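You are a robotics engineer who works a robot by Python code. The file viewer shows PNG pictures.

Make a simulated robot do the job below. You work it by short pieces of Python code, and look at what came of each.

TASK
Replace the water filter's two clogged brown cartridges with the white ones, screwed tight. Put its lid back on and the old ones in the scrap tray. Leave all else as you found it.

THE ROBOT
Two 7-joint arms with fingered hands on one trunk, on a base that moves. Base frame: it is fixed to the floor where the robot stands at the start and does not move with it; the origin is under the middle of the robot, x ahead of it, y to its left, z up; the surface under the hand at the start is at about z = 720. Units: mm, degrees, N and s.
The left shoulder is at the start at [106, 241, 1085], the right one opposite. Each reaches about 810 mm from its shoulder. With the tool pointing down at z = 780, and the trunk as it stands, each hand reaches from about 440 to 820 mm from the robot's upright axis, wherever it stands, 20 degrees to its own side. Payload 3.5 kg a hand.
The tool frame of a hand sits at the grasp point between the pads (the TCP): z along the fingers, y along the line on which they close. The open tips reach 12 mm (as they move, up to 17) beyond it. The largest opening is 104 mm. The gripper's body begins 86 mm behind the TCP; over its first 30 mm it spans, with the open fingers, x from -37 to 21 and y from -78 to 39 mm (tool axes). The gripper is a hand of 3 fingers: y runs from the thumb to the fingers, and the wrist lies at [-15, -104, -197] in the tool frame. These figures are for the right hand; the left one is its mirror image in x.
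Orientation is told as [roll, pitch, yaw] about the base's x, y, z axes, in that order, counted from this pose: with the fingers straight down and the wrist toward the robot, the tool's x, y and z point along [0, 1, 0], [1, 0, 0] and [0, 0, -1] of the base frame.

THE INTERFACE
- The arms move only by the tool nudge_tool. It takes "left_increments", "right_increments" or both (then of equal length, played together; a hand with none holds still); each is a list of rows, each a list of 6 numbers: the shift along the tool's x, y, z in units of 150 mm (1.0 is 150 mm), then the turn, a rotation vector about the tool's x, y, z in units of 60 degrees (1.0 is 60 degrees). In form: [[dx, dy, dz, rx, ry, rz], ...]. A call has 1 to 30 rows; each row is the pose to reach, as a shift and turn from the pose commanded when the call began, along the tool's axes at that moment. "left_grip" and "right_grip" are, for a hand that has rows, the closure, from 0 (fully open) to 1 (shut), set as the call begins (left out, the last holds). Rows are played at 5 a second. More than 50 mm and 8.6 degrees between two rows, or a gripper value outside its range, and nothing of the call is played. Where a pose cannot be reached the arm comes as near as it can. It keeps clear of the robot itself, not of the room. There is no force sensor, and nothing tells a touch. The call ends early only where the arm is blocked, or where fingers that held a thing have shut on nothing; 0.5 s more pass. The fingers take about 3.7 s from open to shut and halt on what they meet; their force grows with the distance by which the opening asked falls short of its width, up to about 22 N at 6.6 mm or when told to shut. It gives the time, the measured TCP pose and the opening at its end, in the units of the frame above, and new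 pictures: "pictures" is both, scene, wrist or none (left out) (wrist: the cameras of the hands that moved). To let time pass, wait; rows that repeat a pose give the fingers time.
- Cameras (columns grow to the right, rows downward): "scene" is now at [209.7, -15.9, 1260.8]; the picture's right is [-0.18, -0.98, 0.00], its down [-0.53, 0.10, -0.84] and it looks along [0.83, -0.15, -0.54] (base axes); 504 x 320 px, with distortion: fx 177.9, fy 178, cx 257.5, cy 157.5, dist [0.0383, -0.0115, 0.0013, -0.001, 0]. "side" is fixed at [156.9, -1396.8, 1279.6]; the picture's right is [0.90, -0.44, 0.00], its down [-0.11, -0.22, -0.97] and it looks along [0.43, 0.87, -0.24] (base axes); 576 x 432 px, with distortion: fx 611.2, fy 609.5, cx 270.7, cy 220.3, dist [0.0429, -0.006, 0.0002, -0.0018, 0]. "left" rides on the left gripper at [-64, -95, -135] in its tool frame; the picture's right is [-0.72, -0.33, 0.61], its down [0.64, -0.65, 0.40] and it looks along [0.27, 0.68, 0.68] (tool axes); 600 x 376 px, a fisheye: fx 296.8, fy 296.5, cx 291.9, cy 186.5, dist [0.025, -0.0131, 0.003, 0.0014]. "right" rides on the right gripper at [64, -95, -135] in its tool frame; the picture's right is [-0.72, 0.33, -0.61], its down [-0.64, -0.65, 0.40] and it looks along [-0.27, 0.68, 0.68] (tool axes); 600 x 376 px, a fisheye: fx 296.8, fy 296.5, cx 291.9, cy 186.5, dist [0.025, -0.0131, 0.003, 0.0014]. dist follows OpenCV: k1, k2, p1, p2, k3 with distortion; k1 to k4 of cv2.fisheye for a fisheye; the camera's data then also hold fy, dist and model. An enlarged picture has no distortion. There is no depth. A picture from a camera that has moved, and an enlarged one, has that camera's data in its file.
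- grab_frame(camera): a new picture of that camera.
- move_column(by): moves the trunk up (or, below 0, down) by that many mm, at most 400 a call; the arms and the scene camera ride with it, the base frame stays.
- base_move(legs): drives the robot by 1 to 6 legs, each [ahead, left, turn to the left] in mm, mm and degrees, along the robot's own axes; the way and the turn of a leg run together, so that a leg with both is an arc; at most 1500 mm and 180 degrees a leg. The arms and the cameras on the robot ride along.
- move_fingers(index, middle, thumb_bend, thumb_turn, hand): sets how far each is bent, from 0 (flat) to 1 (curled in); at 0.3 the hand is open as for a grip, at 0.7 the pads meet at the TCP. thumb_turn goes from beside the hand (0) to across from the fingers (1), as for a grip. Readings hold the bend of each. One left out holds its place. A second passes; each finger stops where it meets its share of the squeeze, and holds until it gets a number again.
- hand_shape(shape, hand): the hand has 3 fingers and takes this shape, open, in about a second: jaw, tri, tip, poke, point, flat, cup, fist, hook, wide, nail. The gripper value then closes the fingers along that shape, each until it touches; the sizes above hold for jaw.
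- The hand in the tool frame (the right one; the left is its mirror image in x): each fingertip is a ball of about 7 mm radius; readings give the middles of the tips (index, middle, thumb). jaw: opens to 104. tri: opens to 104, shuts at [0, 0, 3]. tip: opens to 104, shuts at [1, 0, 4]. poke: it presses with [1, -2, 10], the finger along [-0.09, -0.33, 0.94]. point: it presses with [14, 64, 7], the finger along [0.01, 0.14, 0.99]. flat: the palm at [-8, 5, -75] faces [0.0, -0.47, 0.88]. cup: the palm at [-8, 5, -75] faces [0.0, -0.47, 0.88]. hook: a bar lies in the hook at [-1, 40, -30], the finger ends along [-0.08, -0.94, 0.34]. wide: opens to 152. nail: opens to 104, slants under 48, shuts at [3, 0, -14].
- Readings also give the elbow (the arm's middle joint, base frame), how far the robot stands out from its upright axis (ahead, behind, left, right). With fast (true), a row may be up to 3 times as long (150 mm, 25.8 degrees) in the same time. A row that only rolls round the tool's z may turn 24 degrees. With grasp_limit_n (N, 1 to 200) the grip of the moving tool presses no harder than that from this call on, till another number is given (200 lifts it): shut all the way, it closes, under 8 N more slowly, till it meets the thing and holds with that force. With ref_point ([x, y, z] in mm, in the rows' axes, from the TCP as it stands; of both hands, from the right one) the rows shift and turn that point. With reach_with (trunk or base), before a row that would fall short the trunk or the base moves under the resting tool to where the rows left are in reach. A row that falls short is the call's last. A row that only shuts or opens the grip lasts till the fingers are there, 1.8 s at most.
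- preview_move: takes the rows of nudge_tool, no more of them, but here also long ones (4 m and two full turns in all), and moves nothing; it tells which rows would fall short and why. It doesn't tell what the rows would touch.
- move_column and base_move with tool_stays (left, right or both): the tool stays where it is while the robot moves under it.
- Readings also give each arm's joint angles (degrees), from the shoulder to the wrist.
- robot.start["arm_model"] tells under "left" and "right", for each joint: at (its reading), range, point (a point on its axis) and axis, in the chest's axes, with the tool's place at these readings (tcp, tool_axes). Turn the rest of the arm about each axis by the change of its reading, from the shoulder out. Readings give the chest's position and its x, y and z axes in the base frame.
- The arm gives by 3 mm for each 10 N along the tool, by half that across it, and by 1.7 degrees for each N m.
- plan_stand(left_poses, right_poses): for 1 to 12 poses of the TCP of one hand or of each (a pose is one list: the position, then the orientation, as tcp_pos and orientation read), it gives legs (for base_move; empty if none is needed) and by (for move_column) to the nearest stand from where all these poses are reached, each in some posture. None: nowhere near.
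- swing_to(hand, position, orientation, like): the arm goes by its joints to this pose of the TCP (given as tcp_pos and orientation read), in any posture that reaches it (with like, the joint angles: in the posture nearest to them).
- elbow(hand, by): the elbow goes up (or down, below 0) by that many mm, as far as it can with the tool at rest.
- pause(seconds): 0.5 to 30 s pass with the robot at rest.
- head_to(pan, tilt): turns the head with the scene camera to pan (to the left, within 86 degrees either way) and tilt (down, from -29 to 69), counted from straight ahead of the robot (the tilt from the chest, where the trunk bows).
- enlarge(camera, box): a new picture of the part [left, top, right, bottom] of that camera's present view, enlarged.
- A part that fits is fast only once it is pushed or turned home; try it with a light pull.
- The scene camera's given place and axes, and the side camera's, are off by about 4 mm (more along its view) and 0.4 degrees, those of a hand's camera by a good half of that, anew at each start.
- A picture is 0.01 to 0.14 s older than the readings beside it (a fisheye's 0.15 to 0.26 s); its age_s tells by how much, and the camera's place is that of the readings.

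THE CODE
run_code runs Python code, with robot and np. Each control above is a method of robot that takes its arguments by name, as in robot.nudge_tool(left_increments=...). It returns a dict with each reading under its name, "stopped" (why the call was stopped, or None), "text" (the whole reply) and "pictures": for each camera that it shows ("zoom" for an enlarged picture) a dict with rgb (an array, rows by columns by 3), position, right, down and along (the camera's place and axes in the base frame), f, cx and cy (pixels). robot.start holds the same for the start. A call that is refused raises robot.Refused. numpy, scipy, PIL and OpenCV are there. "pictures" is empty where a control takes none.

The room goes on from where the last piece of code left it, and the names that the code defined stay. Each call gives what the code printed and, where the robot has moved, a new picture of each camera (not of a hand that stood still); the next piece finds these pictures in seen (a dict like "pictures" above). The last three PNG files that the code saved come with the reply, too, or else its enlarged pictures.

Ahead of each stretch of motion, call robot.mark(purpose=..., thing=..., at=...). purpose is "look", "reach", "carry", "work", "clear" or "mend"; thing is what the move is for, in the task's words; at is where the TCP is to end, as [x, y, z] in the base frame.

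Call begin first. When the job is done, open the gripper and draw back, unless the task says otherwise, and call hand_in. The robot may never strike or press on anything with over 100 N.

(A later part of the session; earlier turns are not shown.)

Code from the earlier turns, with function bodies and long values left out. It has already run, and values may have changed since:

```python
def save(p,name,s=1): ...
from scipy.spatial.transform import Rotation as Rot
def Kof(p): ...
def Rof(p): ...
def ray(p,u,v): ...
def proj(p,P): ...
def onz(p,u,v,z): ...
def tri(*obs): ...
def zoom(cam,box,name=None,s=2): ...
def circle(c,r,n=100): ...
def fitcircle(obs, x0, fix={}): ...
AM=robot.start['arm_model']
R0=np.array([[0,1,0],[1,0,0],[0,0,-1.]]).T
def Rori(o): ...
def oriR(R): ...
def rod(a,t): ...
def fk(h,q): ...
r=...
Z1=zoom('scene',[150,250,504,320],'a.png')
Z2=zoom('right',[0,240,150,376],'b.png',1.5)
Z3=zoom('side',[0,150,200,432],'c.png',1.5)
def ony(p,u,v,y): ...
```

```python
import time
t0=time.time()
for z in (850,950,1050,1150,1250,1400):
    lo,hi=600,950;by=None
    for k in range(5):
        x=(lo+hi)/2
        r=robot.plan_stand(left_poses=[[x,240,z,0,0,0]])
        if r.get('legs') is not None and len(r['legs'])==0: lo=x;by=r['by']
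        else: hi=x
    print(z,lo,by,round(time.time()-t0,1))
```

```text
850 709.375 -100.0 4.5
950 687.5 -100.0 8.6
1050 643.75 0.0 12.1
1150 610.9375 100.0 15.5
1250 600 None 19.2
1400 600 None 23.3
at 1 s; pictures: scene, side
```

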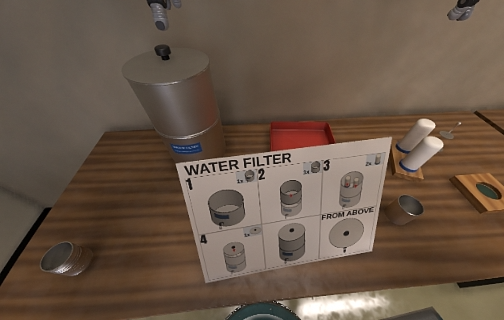

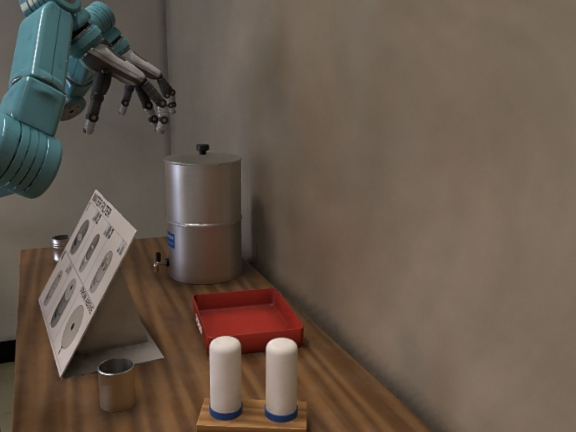

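```python
ST=dict(robot.start)
CMD={h:(np.array(ST[h+'_tcp_pos'],float),Rori(ST[h+'_orientation'])) for h in ('left','right')}
def row(h,p,R):
    p0,Rc=CMD[h]
    return list(Rc.T@(np.array(p,float)-p0)/150)+list(np.degrees(Rot.from_matrix(Rc.T@R).as_rotvec())/60)
def prev(h,poses):
    return robot.preview_move(**{h+'_increments':[row(h,p[:3],Rori(p[3:])) for p in poses]})['text']
for x in (680,720,750,780): print(x,prev('left',[[x,240,1050,0,0,0]]))
print(prev('left',[[707,127,1170,0,0,0],[707,127,1068,0,0,0]]))
print(prev('left',[[707,82,1190,0,0,0],[707,82,985,0,0,0]]+[[707,82,985,0,0,a] for a in (-30,-50,-60,-70,-80,-90)]))
print(prev('left',[[600,240,1400,0,0,0]]))
print(prev('left',[[660,240,1400,0,0,0]]))
print(prev('left',[[690,240,1400,0,0,0]]))
print(prev('left',[[720,240,1300,0,0,0]]))
```

```text
680 every row is in reach
left fingertips at the last pose, as now bent (base frame): [[738.0, 234.0, 1047.0], [739.0, 251.0, 1046.0], [621.0, 240.0, 1048.0]]
720 every row is in reach
left fingertips at the last pose, as now bent (base frame): [[778.0, 234.0, 1047.0], [779.0, 251.0, 1046.0], [661.0, 240.0, 1048.0]]
750 every row is in reach
left fingertips at the last pose, as now bent (base frame): [[808.0, 234.0, 1047.0], [809.0, 251.0, 1046.0], [691.0, 240.0, 1048.0]]
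780 left hand would fall short: row 1 (row 1: the arm is stretched; short by 15.0 mm and 0.0 degrees; no clear posture reaches the last pose from here; it does with the base 100.0 mm ahead and 0.0 to the left; it does with the tool turned by [0.0, -15.0, 0.0] degrees about the base axes; with reach_with the robot looks for a place from which the rows are in reach)
left fingertips at the last pose, as now bent (base frame): [[838.0, 234.0, 1047.0], [839.0, 251.0, 1046.0], [721.0, 240.0, 1048.0]]
every row is in reach
left fingertips at the last pose, as now bent (base frame): [[765.0, 121.0, 1065.0], [766.0, 138.0, 1064.0], [648.0, 127.0, 1066.0]]
left hand would fall short: row 1, 6, 7, 8 (row 1: the arm is stretched; short by 20.0 mm and 0.0 degrees; no clear posture reaches the last pose from here; it does with the base 100.0 mm ahead and 0.0 to the left; it does with the tool turned by [0.0, -30.0, 0.0] degrees about the base axes; with reach_with the robot looks for a place from which the rows are in reach)
left fingertips at the last pose, as now bent (base frame): [[701.0, 24.0, 982.0], [718.0, 23.0, 981.0], [707.0, 141.0, 983.0]]
left hand would fall short: row 1 (row 1: the arm is stretched; short by 85.0 mm and 0.0 degrees; the last pose is in reach with the trunk moved by 250.0 mm; with reach_with the robot looks for a place from which the rows are in reach)
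left fingertips at the last pose, as now bent (base frame): [[658.0, 234.0, 1397.0], [659.0, 251.0, 1396.0], [541.0, 240.0, 1398.0]]
left hand would fall short: row 1 (row 1: the arm is stretched; short by 130.0 mm and 0.0 degrees; the last pose is in reach with the trunk moved by 250.0 mm; with reach_with the robot looks for a place from which the rows are in reach)
left fingertips at the last pose, as now bent (base frame): [[718.0, 234.0, 1397.0], [719.0, 251.0, 1396.0], [601.0, 240.0, 1398.0]]
left hand would fall short: row 1 (row 1: the arm is stretched; short by 152.0 mm and 0.0 degrees; the last pose is in reach with the trunk moved by 350.0 mm; with reach_with the robot looks for a place from which the rows are in reach)
left fingertips at the last pose, as now bent (base frame): [[748.0, 234.0, 1397.0], [749.0, 251.0, 1396.0], [631.0, 240.0, 1398.0]]
left hand would fall short: row 1 (row 1: the arm is stretched; short by 100.0 mm and 0.0 degrees; no clear posture reaches the last pose from here; it does with the base 100.0 mm ahead and 0.0 to the left and the trunk moved by 150.0; it does with the tool turned by [0.0, -30.0, 0.0] degrees about the base axes; with reach_with the robot looks for a place from which the rows are in reach)
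left fingertips at the last pose, as now bent (base frame): [[778.0, 234.0, 1297.0], [779.0, 251.0, 1296.0], [661.0, 240.0, 1298.0]]
at 1 s; pictures: scene, side
```

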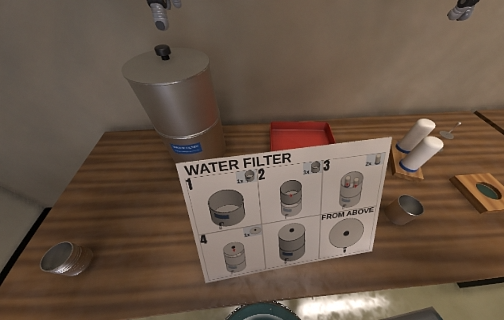

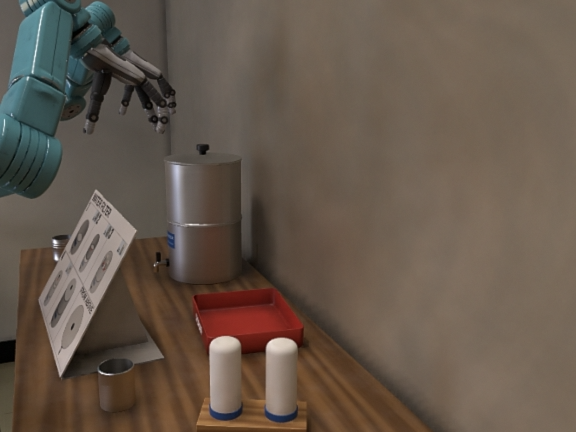

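```python
from scipy.spatial.transform import Slerp
def upd(r):
    global ST
    for k,v in r.items():
        if k!='pictures': ST[k]=v
    return r
def meas(h): return np.array(ST[h+'_tcp_pos'],float),Rori(ST[h+'_orientation'])
def sync(h): CMD[h]=meas(h)
def show(h):
    print(h,'t',ST['time_s'],'pos',ST[h+'_tcp_pos'],'ori',ST[h+'_orientation'],'open',ST[h+'_opening'],'| cmd',CMD[h][0],oriR(CMD[h][1]),'\n   q',ST[h+'_joint angles'],'elbow',ST[h+'_elbow'],'tips',np.array(ST[h+'_fingertips']).tolist(),'stopped',ST['stopped'])
def path(h,wps,v=35,w=7.5,blend=30,ease=True,n=None,start=None):
    s0=start or CMD[h]
    P=[s0[0]]+[np.array(x[:3],float) for x in wps]
    Rs=[s0[1]]
    for x in wps: Rs.append(Rs[-1] if len(x)==3 else (x[3] if len(x)==4 else Rori(x[3:])))
    L=[max(np.linalg.norm(P[i+1]-P[i])/v,np.degrees(Rot.from_matrix(Rs[i].T@Rs[i+1]).magnitude())/w,1e-3) for i in range(len(wps))]
    S=np.r_[0,np.cumsum(L)];sl=Slerp(S,Rot.from_matrix(np.array(Rs)));P=np.array(P)
    lin=lambda s:np.array([np.interp(s,S,P[:,k]) for k in range(3)])
    def pos(s):
        for i in range(1,len(S)-1):
            b=min(blend/v,L[i-1]/2,L[i]/2)
            if b>0 and abs(s-S[i])<b:
                t=(s-S[i]+b)/(2*b);return (1-t)**2*lin(S[i]-b)+2*t*(1-t)*P[i]+t*t*lin(S[i]+b)
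        return lin(s)
    def wts(m):
        k=np.arange(m);return np.minimum(1,np.minimum((k+1)/2.5,(m-k)/2.8)) if ease else np.ones(m)
    if n is None:
        n=1
        while wts(n).sum()<S[-1]-1e-6: n+=1
    ss=np.cumsum(wts(n));ss=np.minimum(ss/ss[-1]*S[-1],S[-1])
    return [(pos(s),sl(s).as_matrix()) for s in ss]
def play(paths,grip={},**kw):
    n=len(next(iter(paths.values())))
    for a in range(0,n,30):
        args={h+'_increments':[row(h,*x) for x in ps[a:a+30]] for h,ps in paths.items()}
        if a==0: args.update({h+'_grip':float(g) for h,g in grip.items()})
        r=upd(robot.nudge_tool(**args,**kw))
        for h,ps in paths.items():
            CMD[h]=ps[a:a+30][-1]
        if r['stopped']:
            print('STOPPED',r['text'])
            for h in paths: sync(h)
            break
    for h in paths: show(h)
    return r
def go(h,wps,grip=None,v=35,w=7.5,blend=30,ease=True,n=None,**kw):
    return play({h:path(h,wps,v,w,blend,ease,n)},{} if grip is None else {h:grip},**kw)
def gopen(mm): return 1-mm/104
robot.mark(purpose='reach',thing='lid of the water filter',at=[706,127,1112])
r=go('left',[[680,116,1150,0,0,0],[706,127,1112,0,0,0]],grip=gopen(62))
Zl1=zoom('left',[240,170,400,330],'a.png',1.5)
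Zs1=zoom('scene',[125,5,221,75],'b.png')
Zd1=zoom('side',[155,105,251,177],'c.png')
```

```text
left t 3.3 pos [708.4, 128.1, 1111.6] ori [0.0, -0.1, 0.0] open 61.4 | cmd [ 706.  127. 1112.] [0. 0. 0.] 
   q [120.6, 11.3, -70.6, 47.2, 65.3, -87.2, 33.1] elbow [388.6, 273.2, 1181.8] tips [[-5.9, 37.8, 4.3], [10.9, 39.0, 3.6], [-0.2, -38.8, 3.0]] stopped None
at 3 s; pictures: scene, left, side, a.png, b.png, c.png
```

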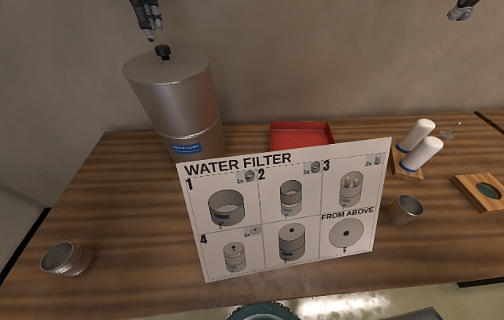

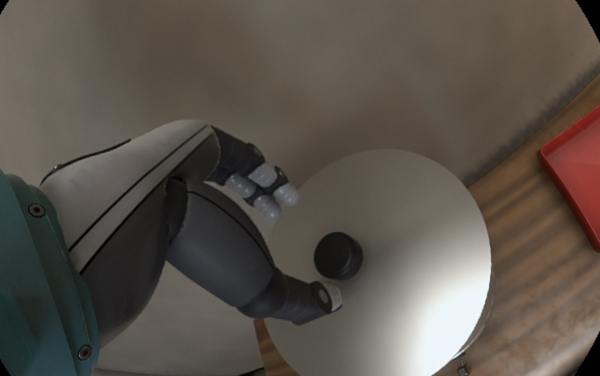

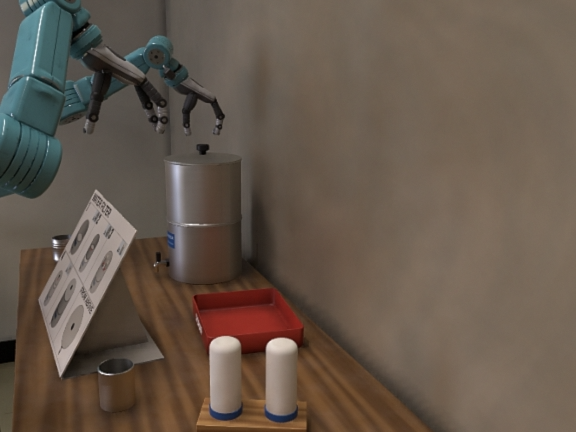

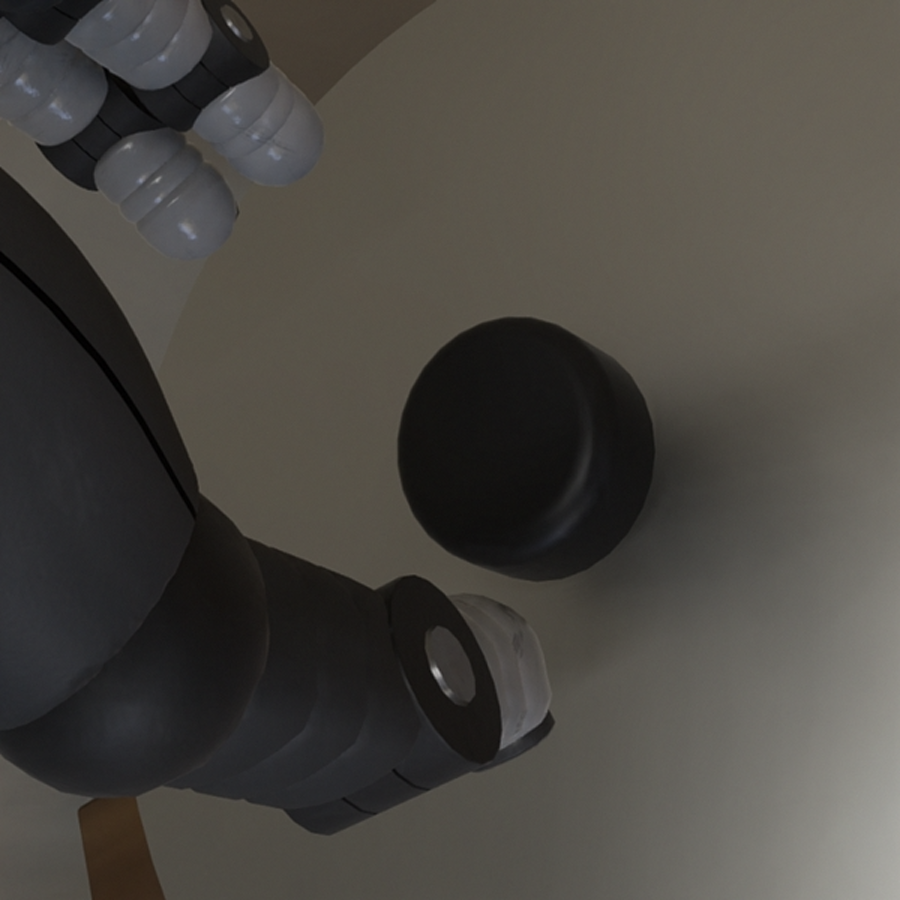

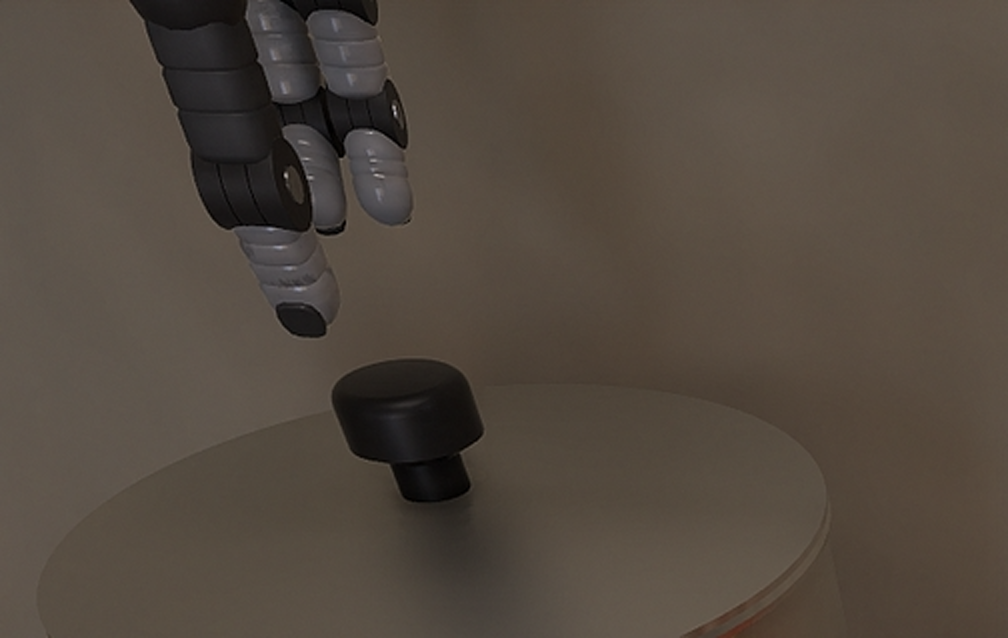

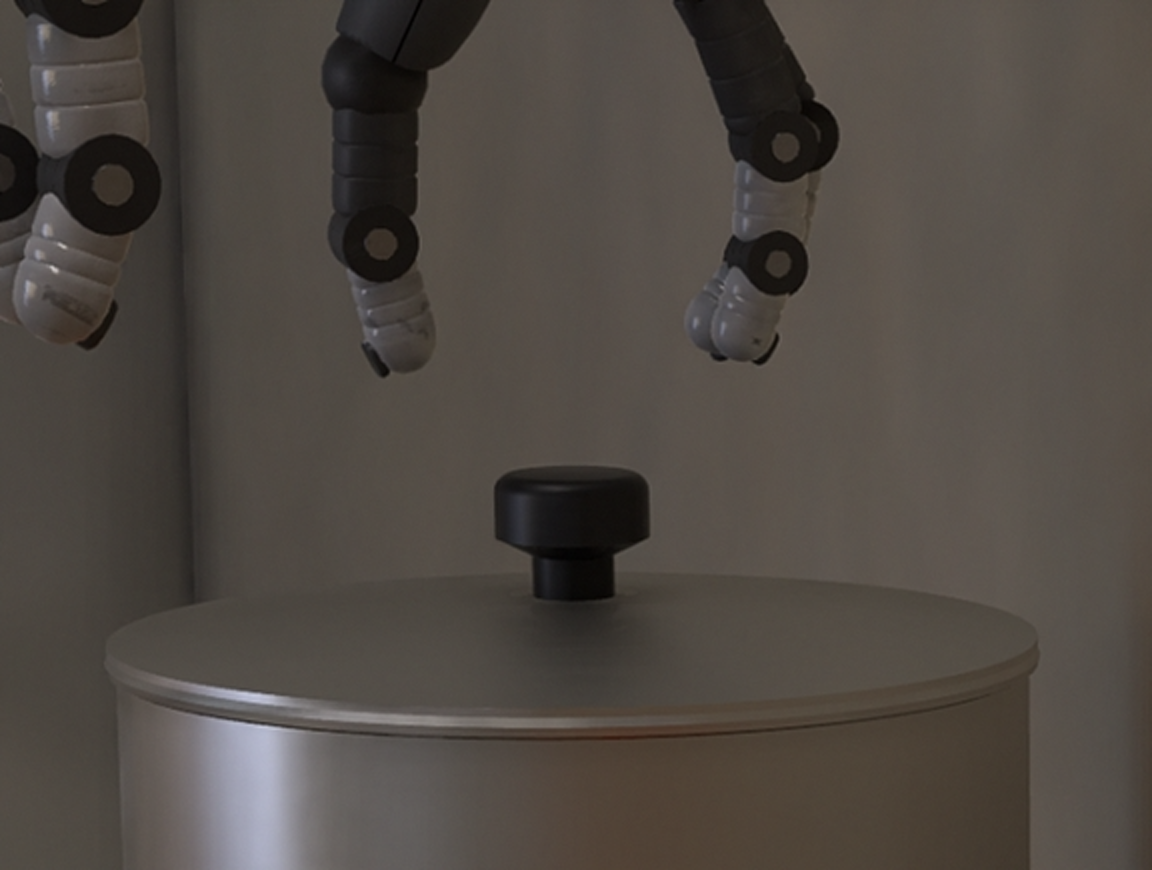

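```python
def tips(h):
    p,R=meas(h);return p+np.array(ST[h+'_fingertips'])@R.T
T=tips('left');print(T)
print(robot.preview_move(left_increments=[[0]*6])['text'])
g=robot.grab_frame(camera='left');print(g['text'],Zl1['position'])
print(ST['robot x, y, heading'],ST['chest position'])
obsT={'l':(Zl1,[(277,141),(189,213),(497,660)]),'s':(Zs1,[(386,199),(320,206),(306,297)]),'d':(Zd1,[(744,329),(714,322),(404,341)])}
def corrected(p,Ps,uvs):
    a=np.array([ray(p,*uv)[1] for uv in uvs]).mean(0);b=np.array([(P-p['position'])/np.linalg.norm(P-p['position']) for P in Ps]).mean(0)
    Rr=Rot.from_rotvec(np.cross(a,b)/np.linalg.norm(a)/np.linalg.norm(b)).as_matrix();q=dict(p)
    for k in ('right','down','along'): q[k]=Rr@p[k]
    return q
for k,(p,uv) in obsT.items(): print(k,proj(p,T).round(0).tolist(),uv)
cs=corrected(Zs1,T,obsT['s'][1]);cd=corrected(Zd1,T,obsT['d'][1]);cl=corrected(Zl1,T[:2],obsT['l'][1][:2])
print(tri((cs,401,380),(cd,572,475)),tri((cs,401,380),(cd,572,475),(cl,497,436)),onz(Zl1,497,436,1078))
```

```text
[[ 746.21  122.2  1107.37]
 [ 747.41  139.   1108.07]
 [ 669.61  127.9  1108.53]]
every row is in reach
left fingertips at the last pose, as now bent (base frame): [[744.0, 121.0, 1108.0], [744.0, 138.0, 1108.0], [667.0, 127.0, 1109.0]]
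taken [ 611.4   65.5 1247.5]
[4.4, 1.2, -0.1] [85.8, 0.5, 1090.4]
l [[296.0, 123.0], [203.0, 192.0], [497.0, 660.0]] [(277, 141), (189, 213), (497, 660)]
s [[398.0, 189.0], [330.0, 188.0], [316.0, 282.0]] [(386, 199), (320, 206), (306, 297)]
d [[742.0, 367.0], [719.0, 357.0], [401.0, 376.0]] [(744, 329), (714, 322), (404, 341)]
(array([ 706.54,  123.77, 1078.31]), [0.5, 0.5]) (array([ 707.08,  124.26, 1078.31]), [0.5, 0.7, 0.4]) [ 706.75  127.96 1078.  ]
at 3 s; pictures: scene, side
```

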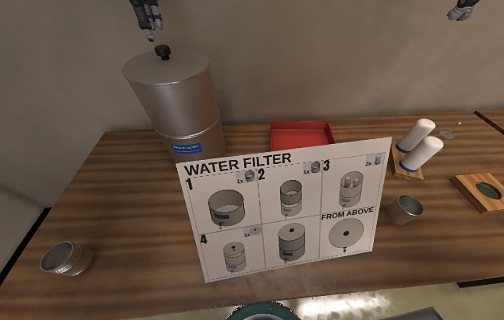

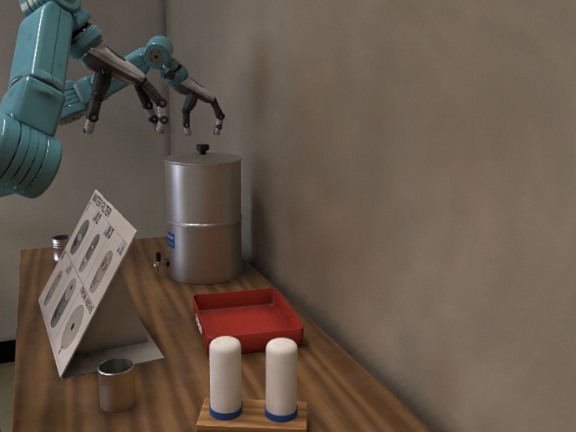

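```python
def grip(h,g,**kw):
    return play({h:[CMD[h]]},{h:g},**kw)
LIDG=np.array([704.5,121.8,1071.7])
robot.mark(purpose='reach',thing='lid of the water filter',at=LIDG.tolist())
r=go('left',[LIDG],v=20)
r=grip('left',1.0)
LIDG_meas=meas('left')[0]
Zl2=zoom('left',[220,150,380,310],'a.png',1.5)
Zd2=zoom('side',[155,105,251,177],'c.png')
Fl2=robot.grab_frame(camera='left')['pictures']['left']
```

```text
left t 4.5 pos [704.6, 122.3, 1069.5] ori [0.0, -0.1, 0.0] open 61.4 | cmd [ 704.5  121.8 1071.7] [0. 0. 0.] 
   q [116.1, 15.1, -73.2, 56.8, 64.7, -85.0, 39.3] elbow [395.6, 291.8, 1158.5] tips [[-5.9, 37.8, 4.3], [10.9, 39.0, 3.6], [-0.2, -38.8, 3.0]] stopped None
left t 6.8 pos [704.5, 122.0, 1069.8] ori [0.0, -0.2, -0.1] open 23.9 | cmd [ 704.5  121.8 1071.7] [0. 0. 0.] 
   q [116.1, 15.1, -73.1, 56.9, 64.8, -84.9, 39.2] elbow [395.6, 291.8, 1158.5] tips [[-6.0, 18.4, 4.3], [12.4, 19.1, 4.5], [0.4, -20.4, 3.2]] stopped None
at 7 s; pictures: scene, left, side, a.png, c.png
```

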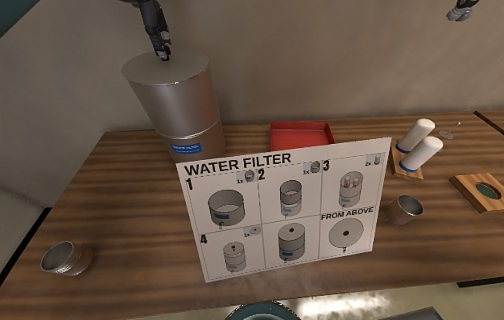

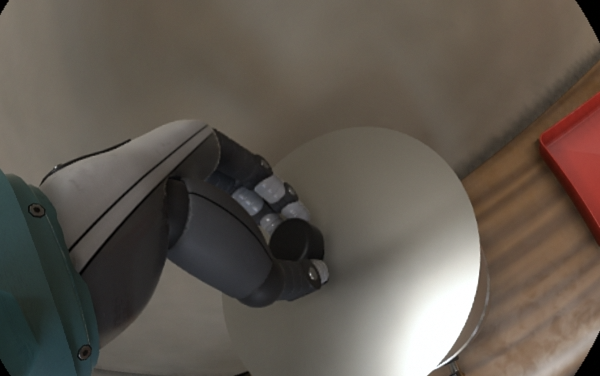

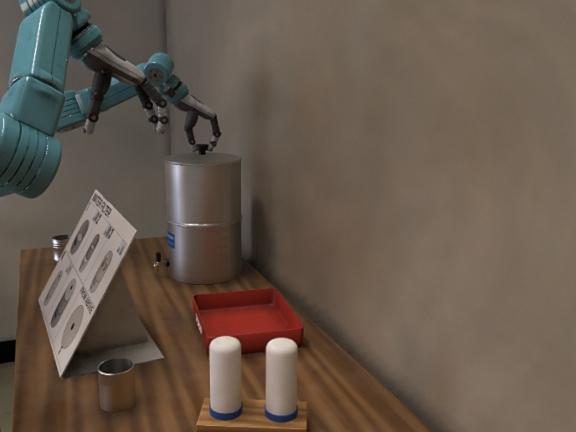

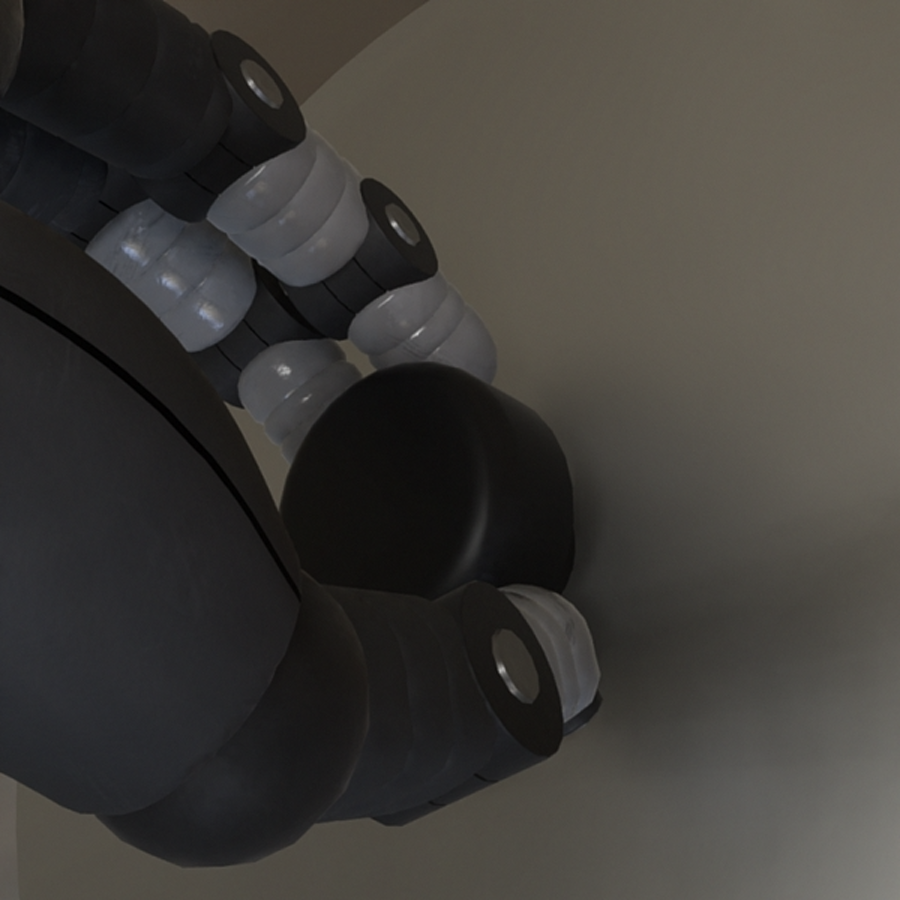

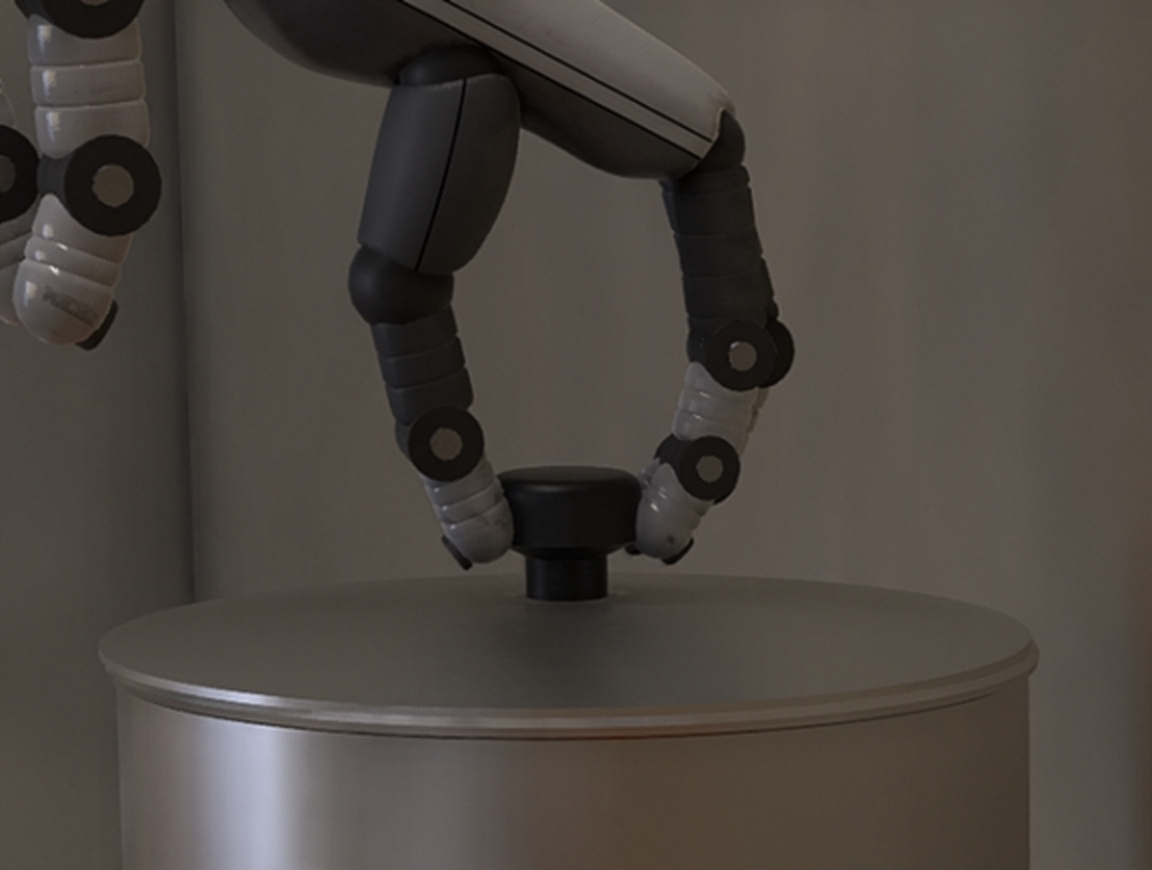

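```python
robot.mark(purpose='carry',thing='lid of the water filter',at=[705,123,1115])
r=go('left',[[705.5,122.5,1115]],v=18)
Zd3=zoom('side',[155,115,251,187],'c.png')
Zs3=zoom('scene',[110,20,230,95],'b.png')
```

```text
left t 8.1 pos [707.4, 123.7, 1116.8] ori [-0.1, -0.1, 0.0] open 23.0 | cmd [ 705.5  122.5 1115. ] [0. 0. 0.] 
   q [121.2, 10.7, -71.1, 46.6, 65.9, -87.3, 33.3] elbow [387.0, 268.6, 1184.6] tips [[-6.0, 18.4, 4.3], [12.4, 19.1, 4.5], [0.4, -20.4, 3.2]] stopped None
at 8 s; pictures: scene, left, side, c.png, b.png
```

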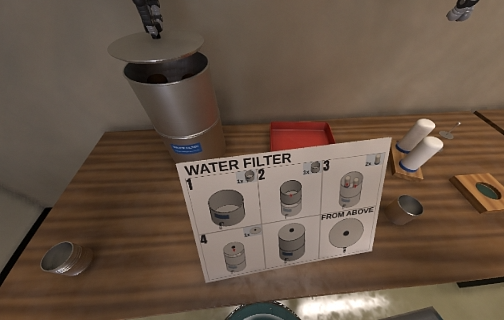

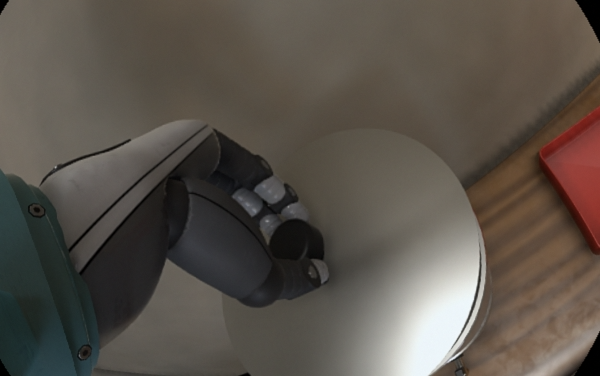

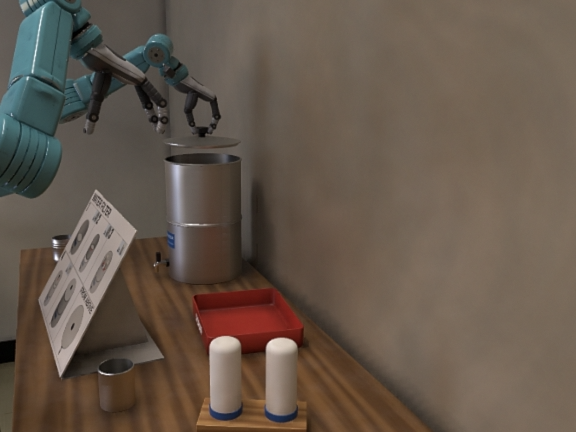

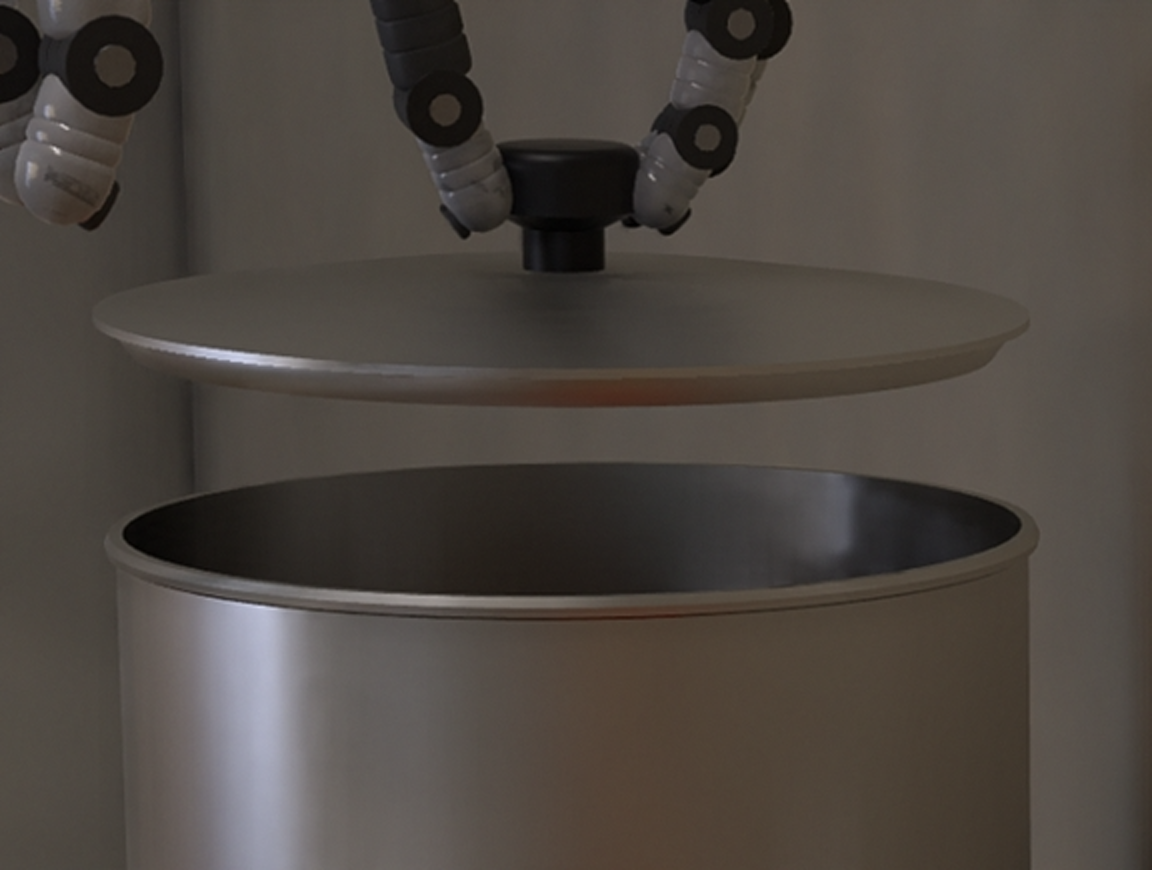

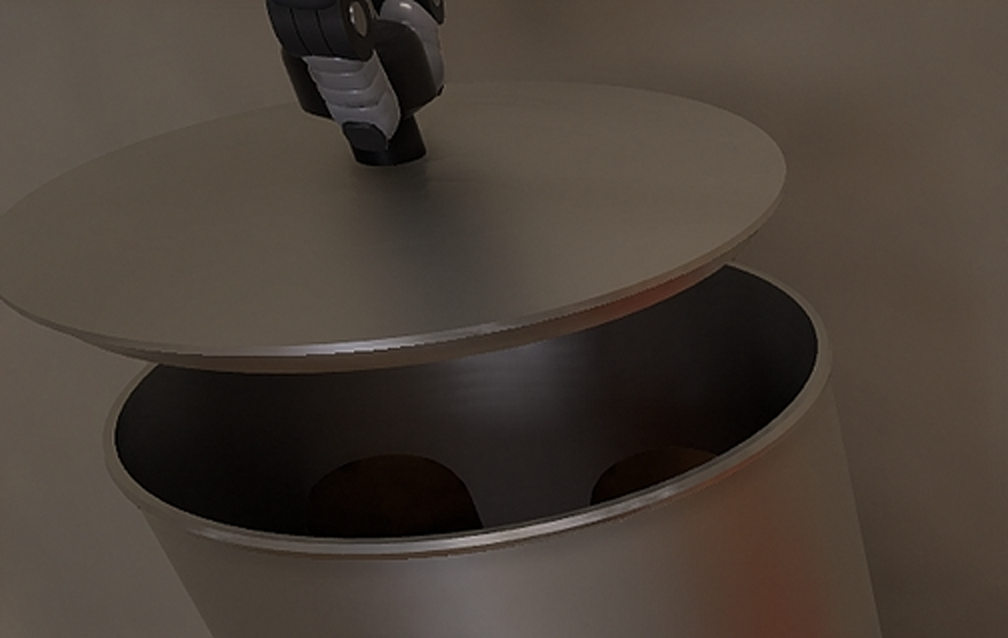

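```python
def sidefix(p):
    q=dict(p)
    for k in ('right','down','along'): q[k]=cd[k]
    return q
Zd4=sidefix(zoom('side',[150,220,258,301],'c.png'))
FC=np.array([706.8,124.0])
for z in (715,720,725): print(z,proj(Zd4,circle([*FC,z],101))[:,1].max())
col=Zd4['rgb'][600:760,590:610].mean(1).astype(float);dd=np.abs(np.diff(col,axis=0)).sum(1);print(600+np.argsort(-dd)[:6])
print(prev('left',[[600,345,1105,0,0,0],[550,365,790,0,0,0],[550,365,755,0,0,0]]))
robot.mark(purpose='carry',thing='lid of the water filter',at=[550,365,759])
r=go('left',[[580,345,1110],[550,365,950],[550,365,782]],v=38,blend=50)
Zd5=sidefix(zoom('side',[90,200,186,272],'a.png'))
Zs5=zoom('scene',[60,130,190,230],'b.png')
```

```text
715 726.3162563278879
720 707.0382168319628
725 687.7304532623608
[687 686 688 696 689 698]
every row is in reach
left fingertips at the last pose, as now bent (base frame): [[567.0, 359.0, 751.0], [568.0, 377.0, 751.0], [528.0, 365.0, 752.0]]
left t 12.2 pos [549.7, 365.1, 783.6] ori [0.0, -0.1, 0.0] open 22.3 | cmd [550. 365. 782.] [0. 0. 0.] 
   q [79.5, 73.4, -81.3, 109.8, 50.7, -51.0, 49.4] elbow [212.4, 519.0, 1041.4] tips [[-6.5, 17.1, 4.3], [11.2, 19.5, 4.4], [0.7, -22.0, 2.8]] stopped None
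at 12 s; pictures: scene, left, side, c.png, a.png, b.png
```

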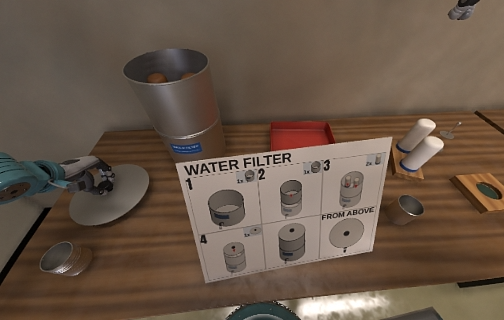

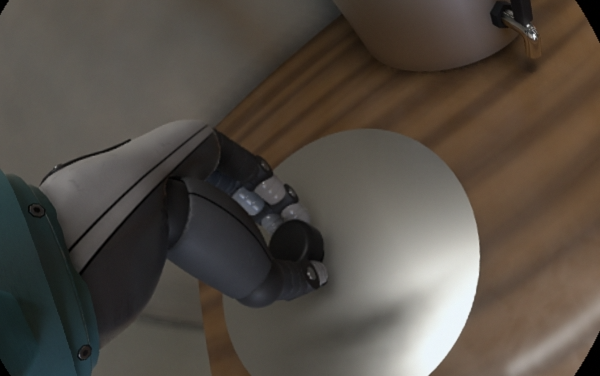

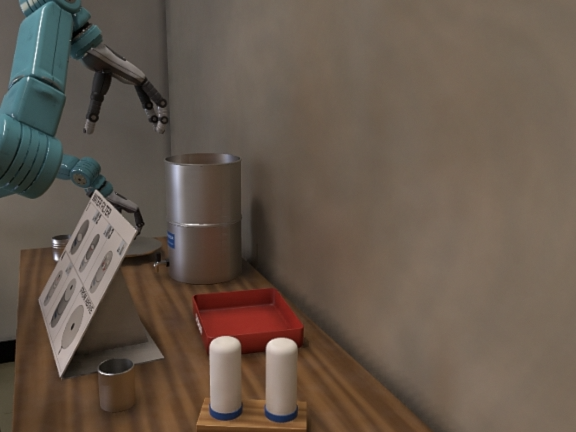

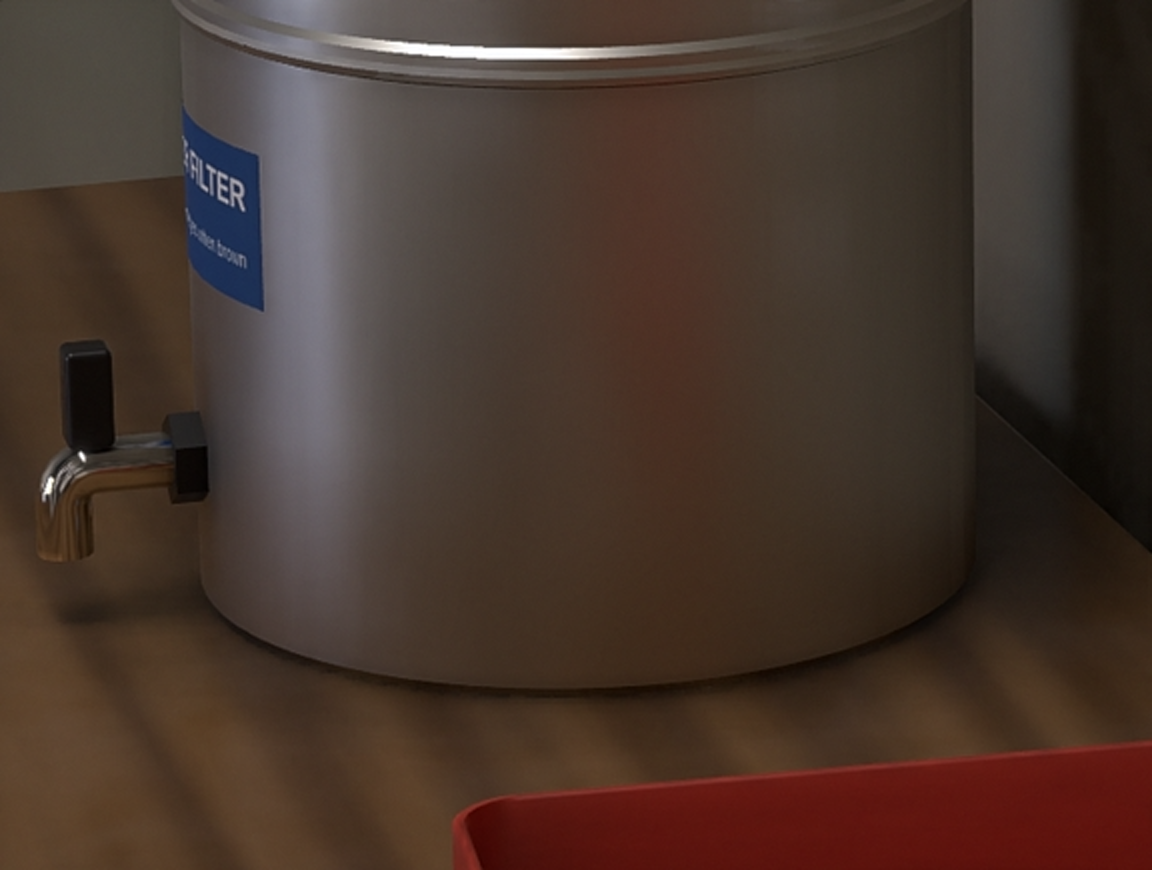

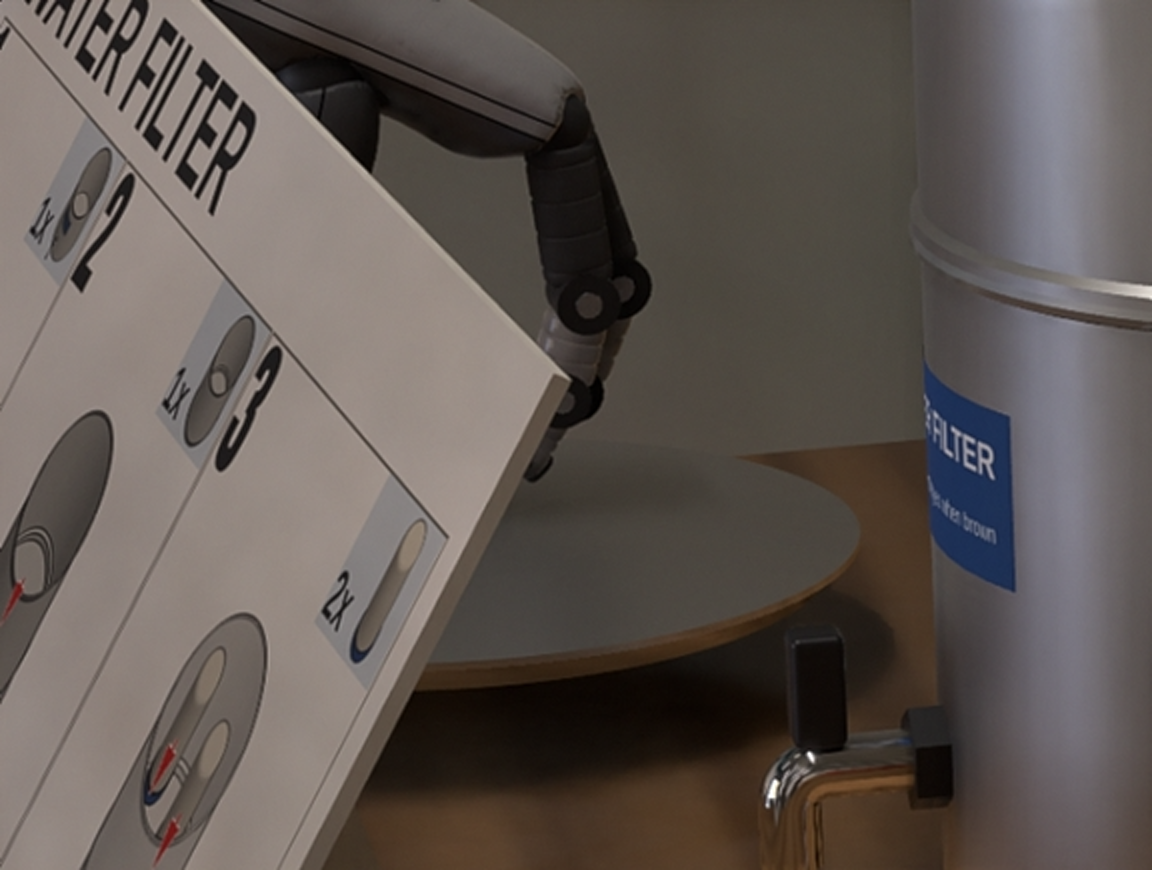

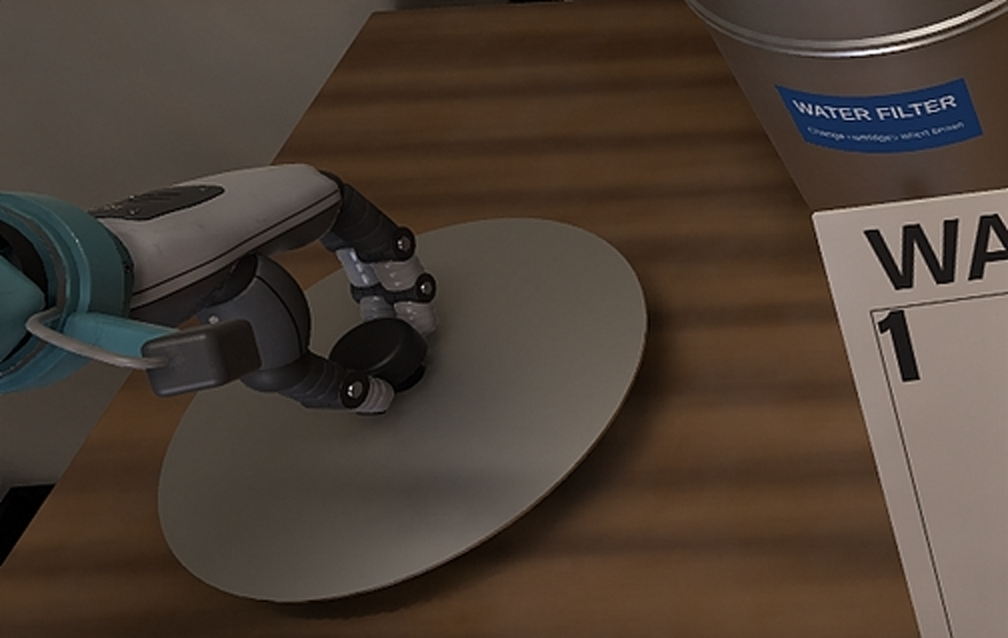

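```python
for z in (1074,1076,1078,1080): print(z,proj(sidefix(Zd3),circle([706,125,z],92))[:,1].max())
r=go('left',[[550,365,762.5]],v=10)
LID_set=meas('left')[0]
Zd5=sidefix(zoom('side',[90,200,186,272],'a.png'))
Zs6=zoom('scene',[115,35,225,105],'b.png')
```

```text
1074 429.3398908178268
1076 419.687483984997
1078 410.02881976158983
1080 400.3638920608903
left t 13.4 pos [548.9, 364.6, 763.9] ori [0.0, -0.1, 0.1] open 21.9 | cmd [550.  365.  762.5] [0. 0. 0.] 
   q [77.1, 72.3, -81.9, 108.4, 47.9, -48.8, 51.1] elbow [213.2, 522.1, 1037.1] tips [[-6.5, 17.1, 4.3], [12.0, 19.3, 4.6], [-0.4, -21.8, 2.6]] stopped None
at 13 s; pictures: scene, left, side, a.png, b.png
```

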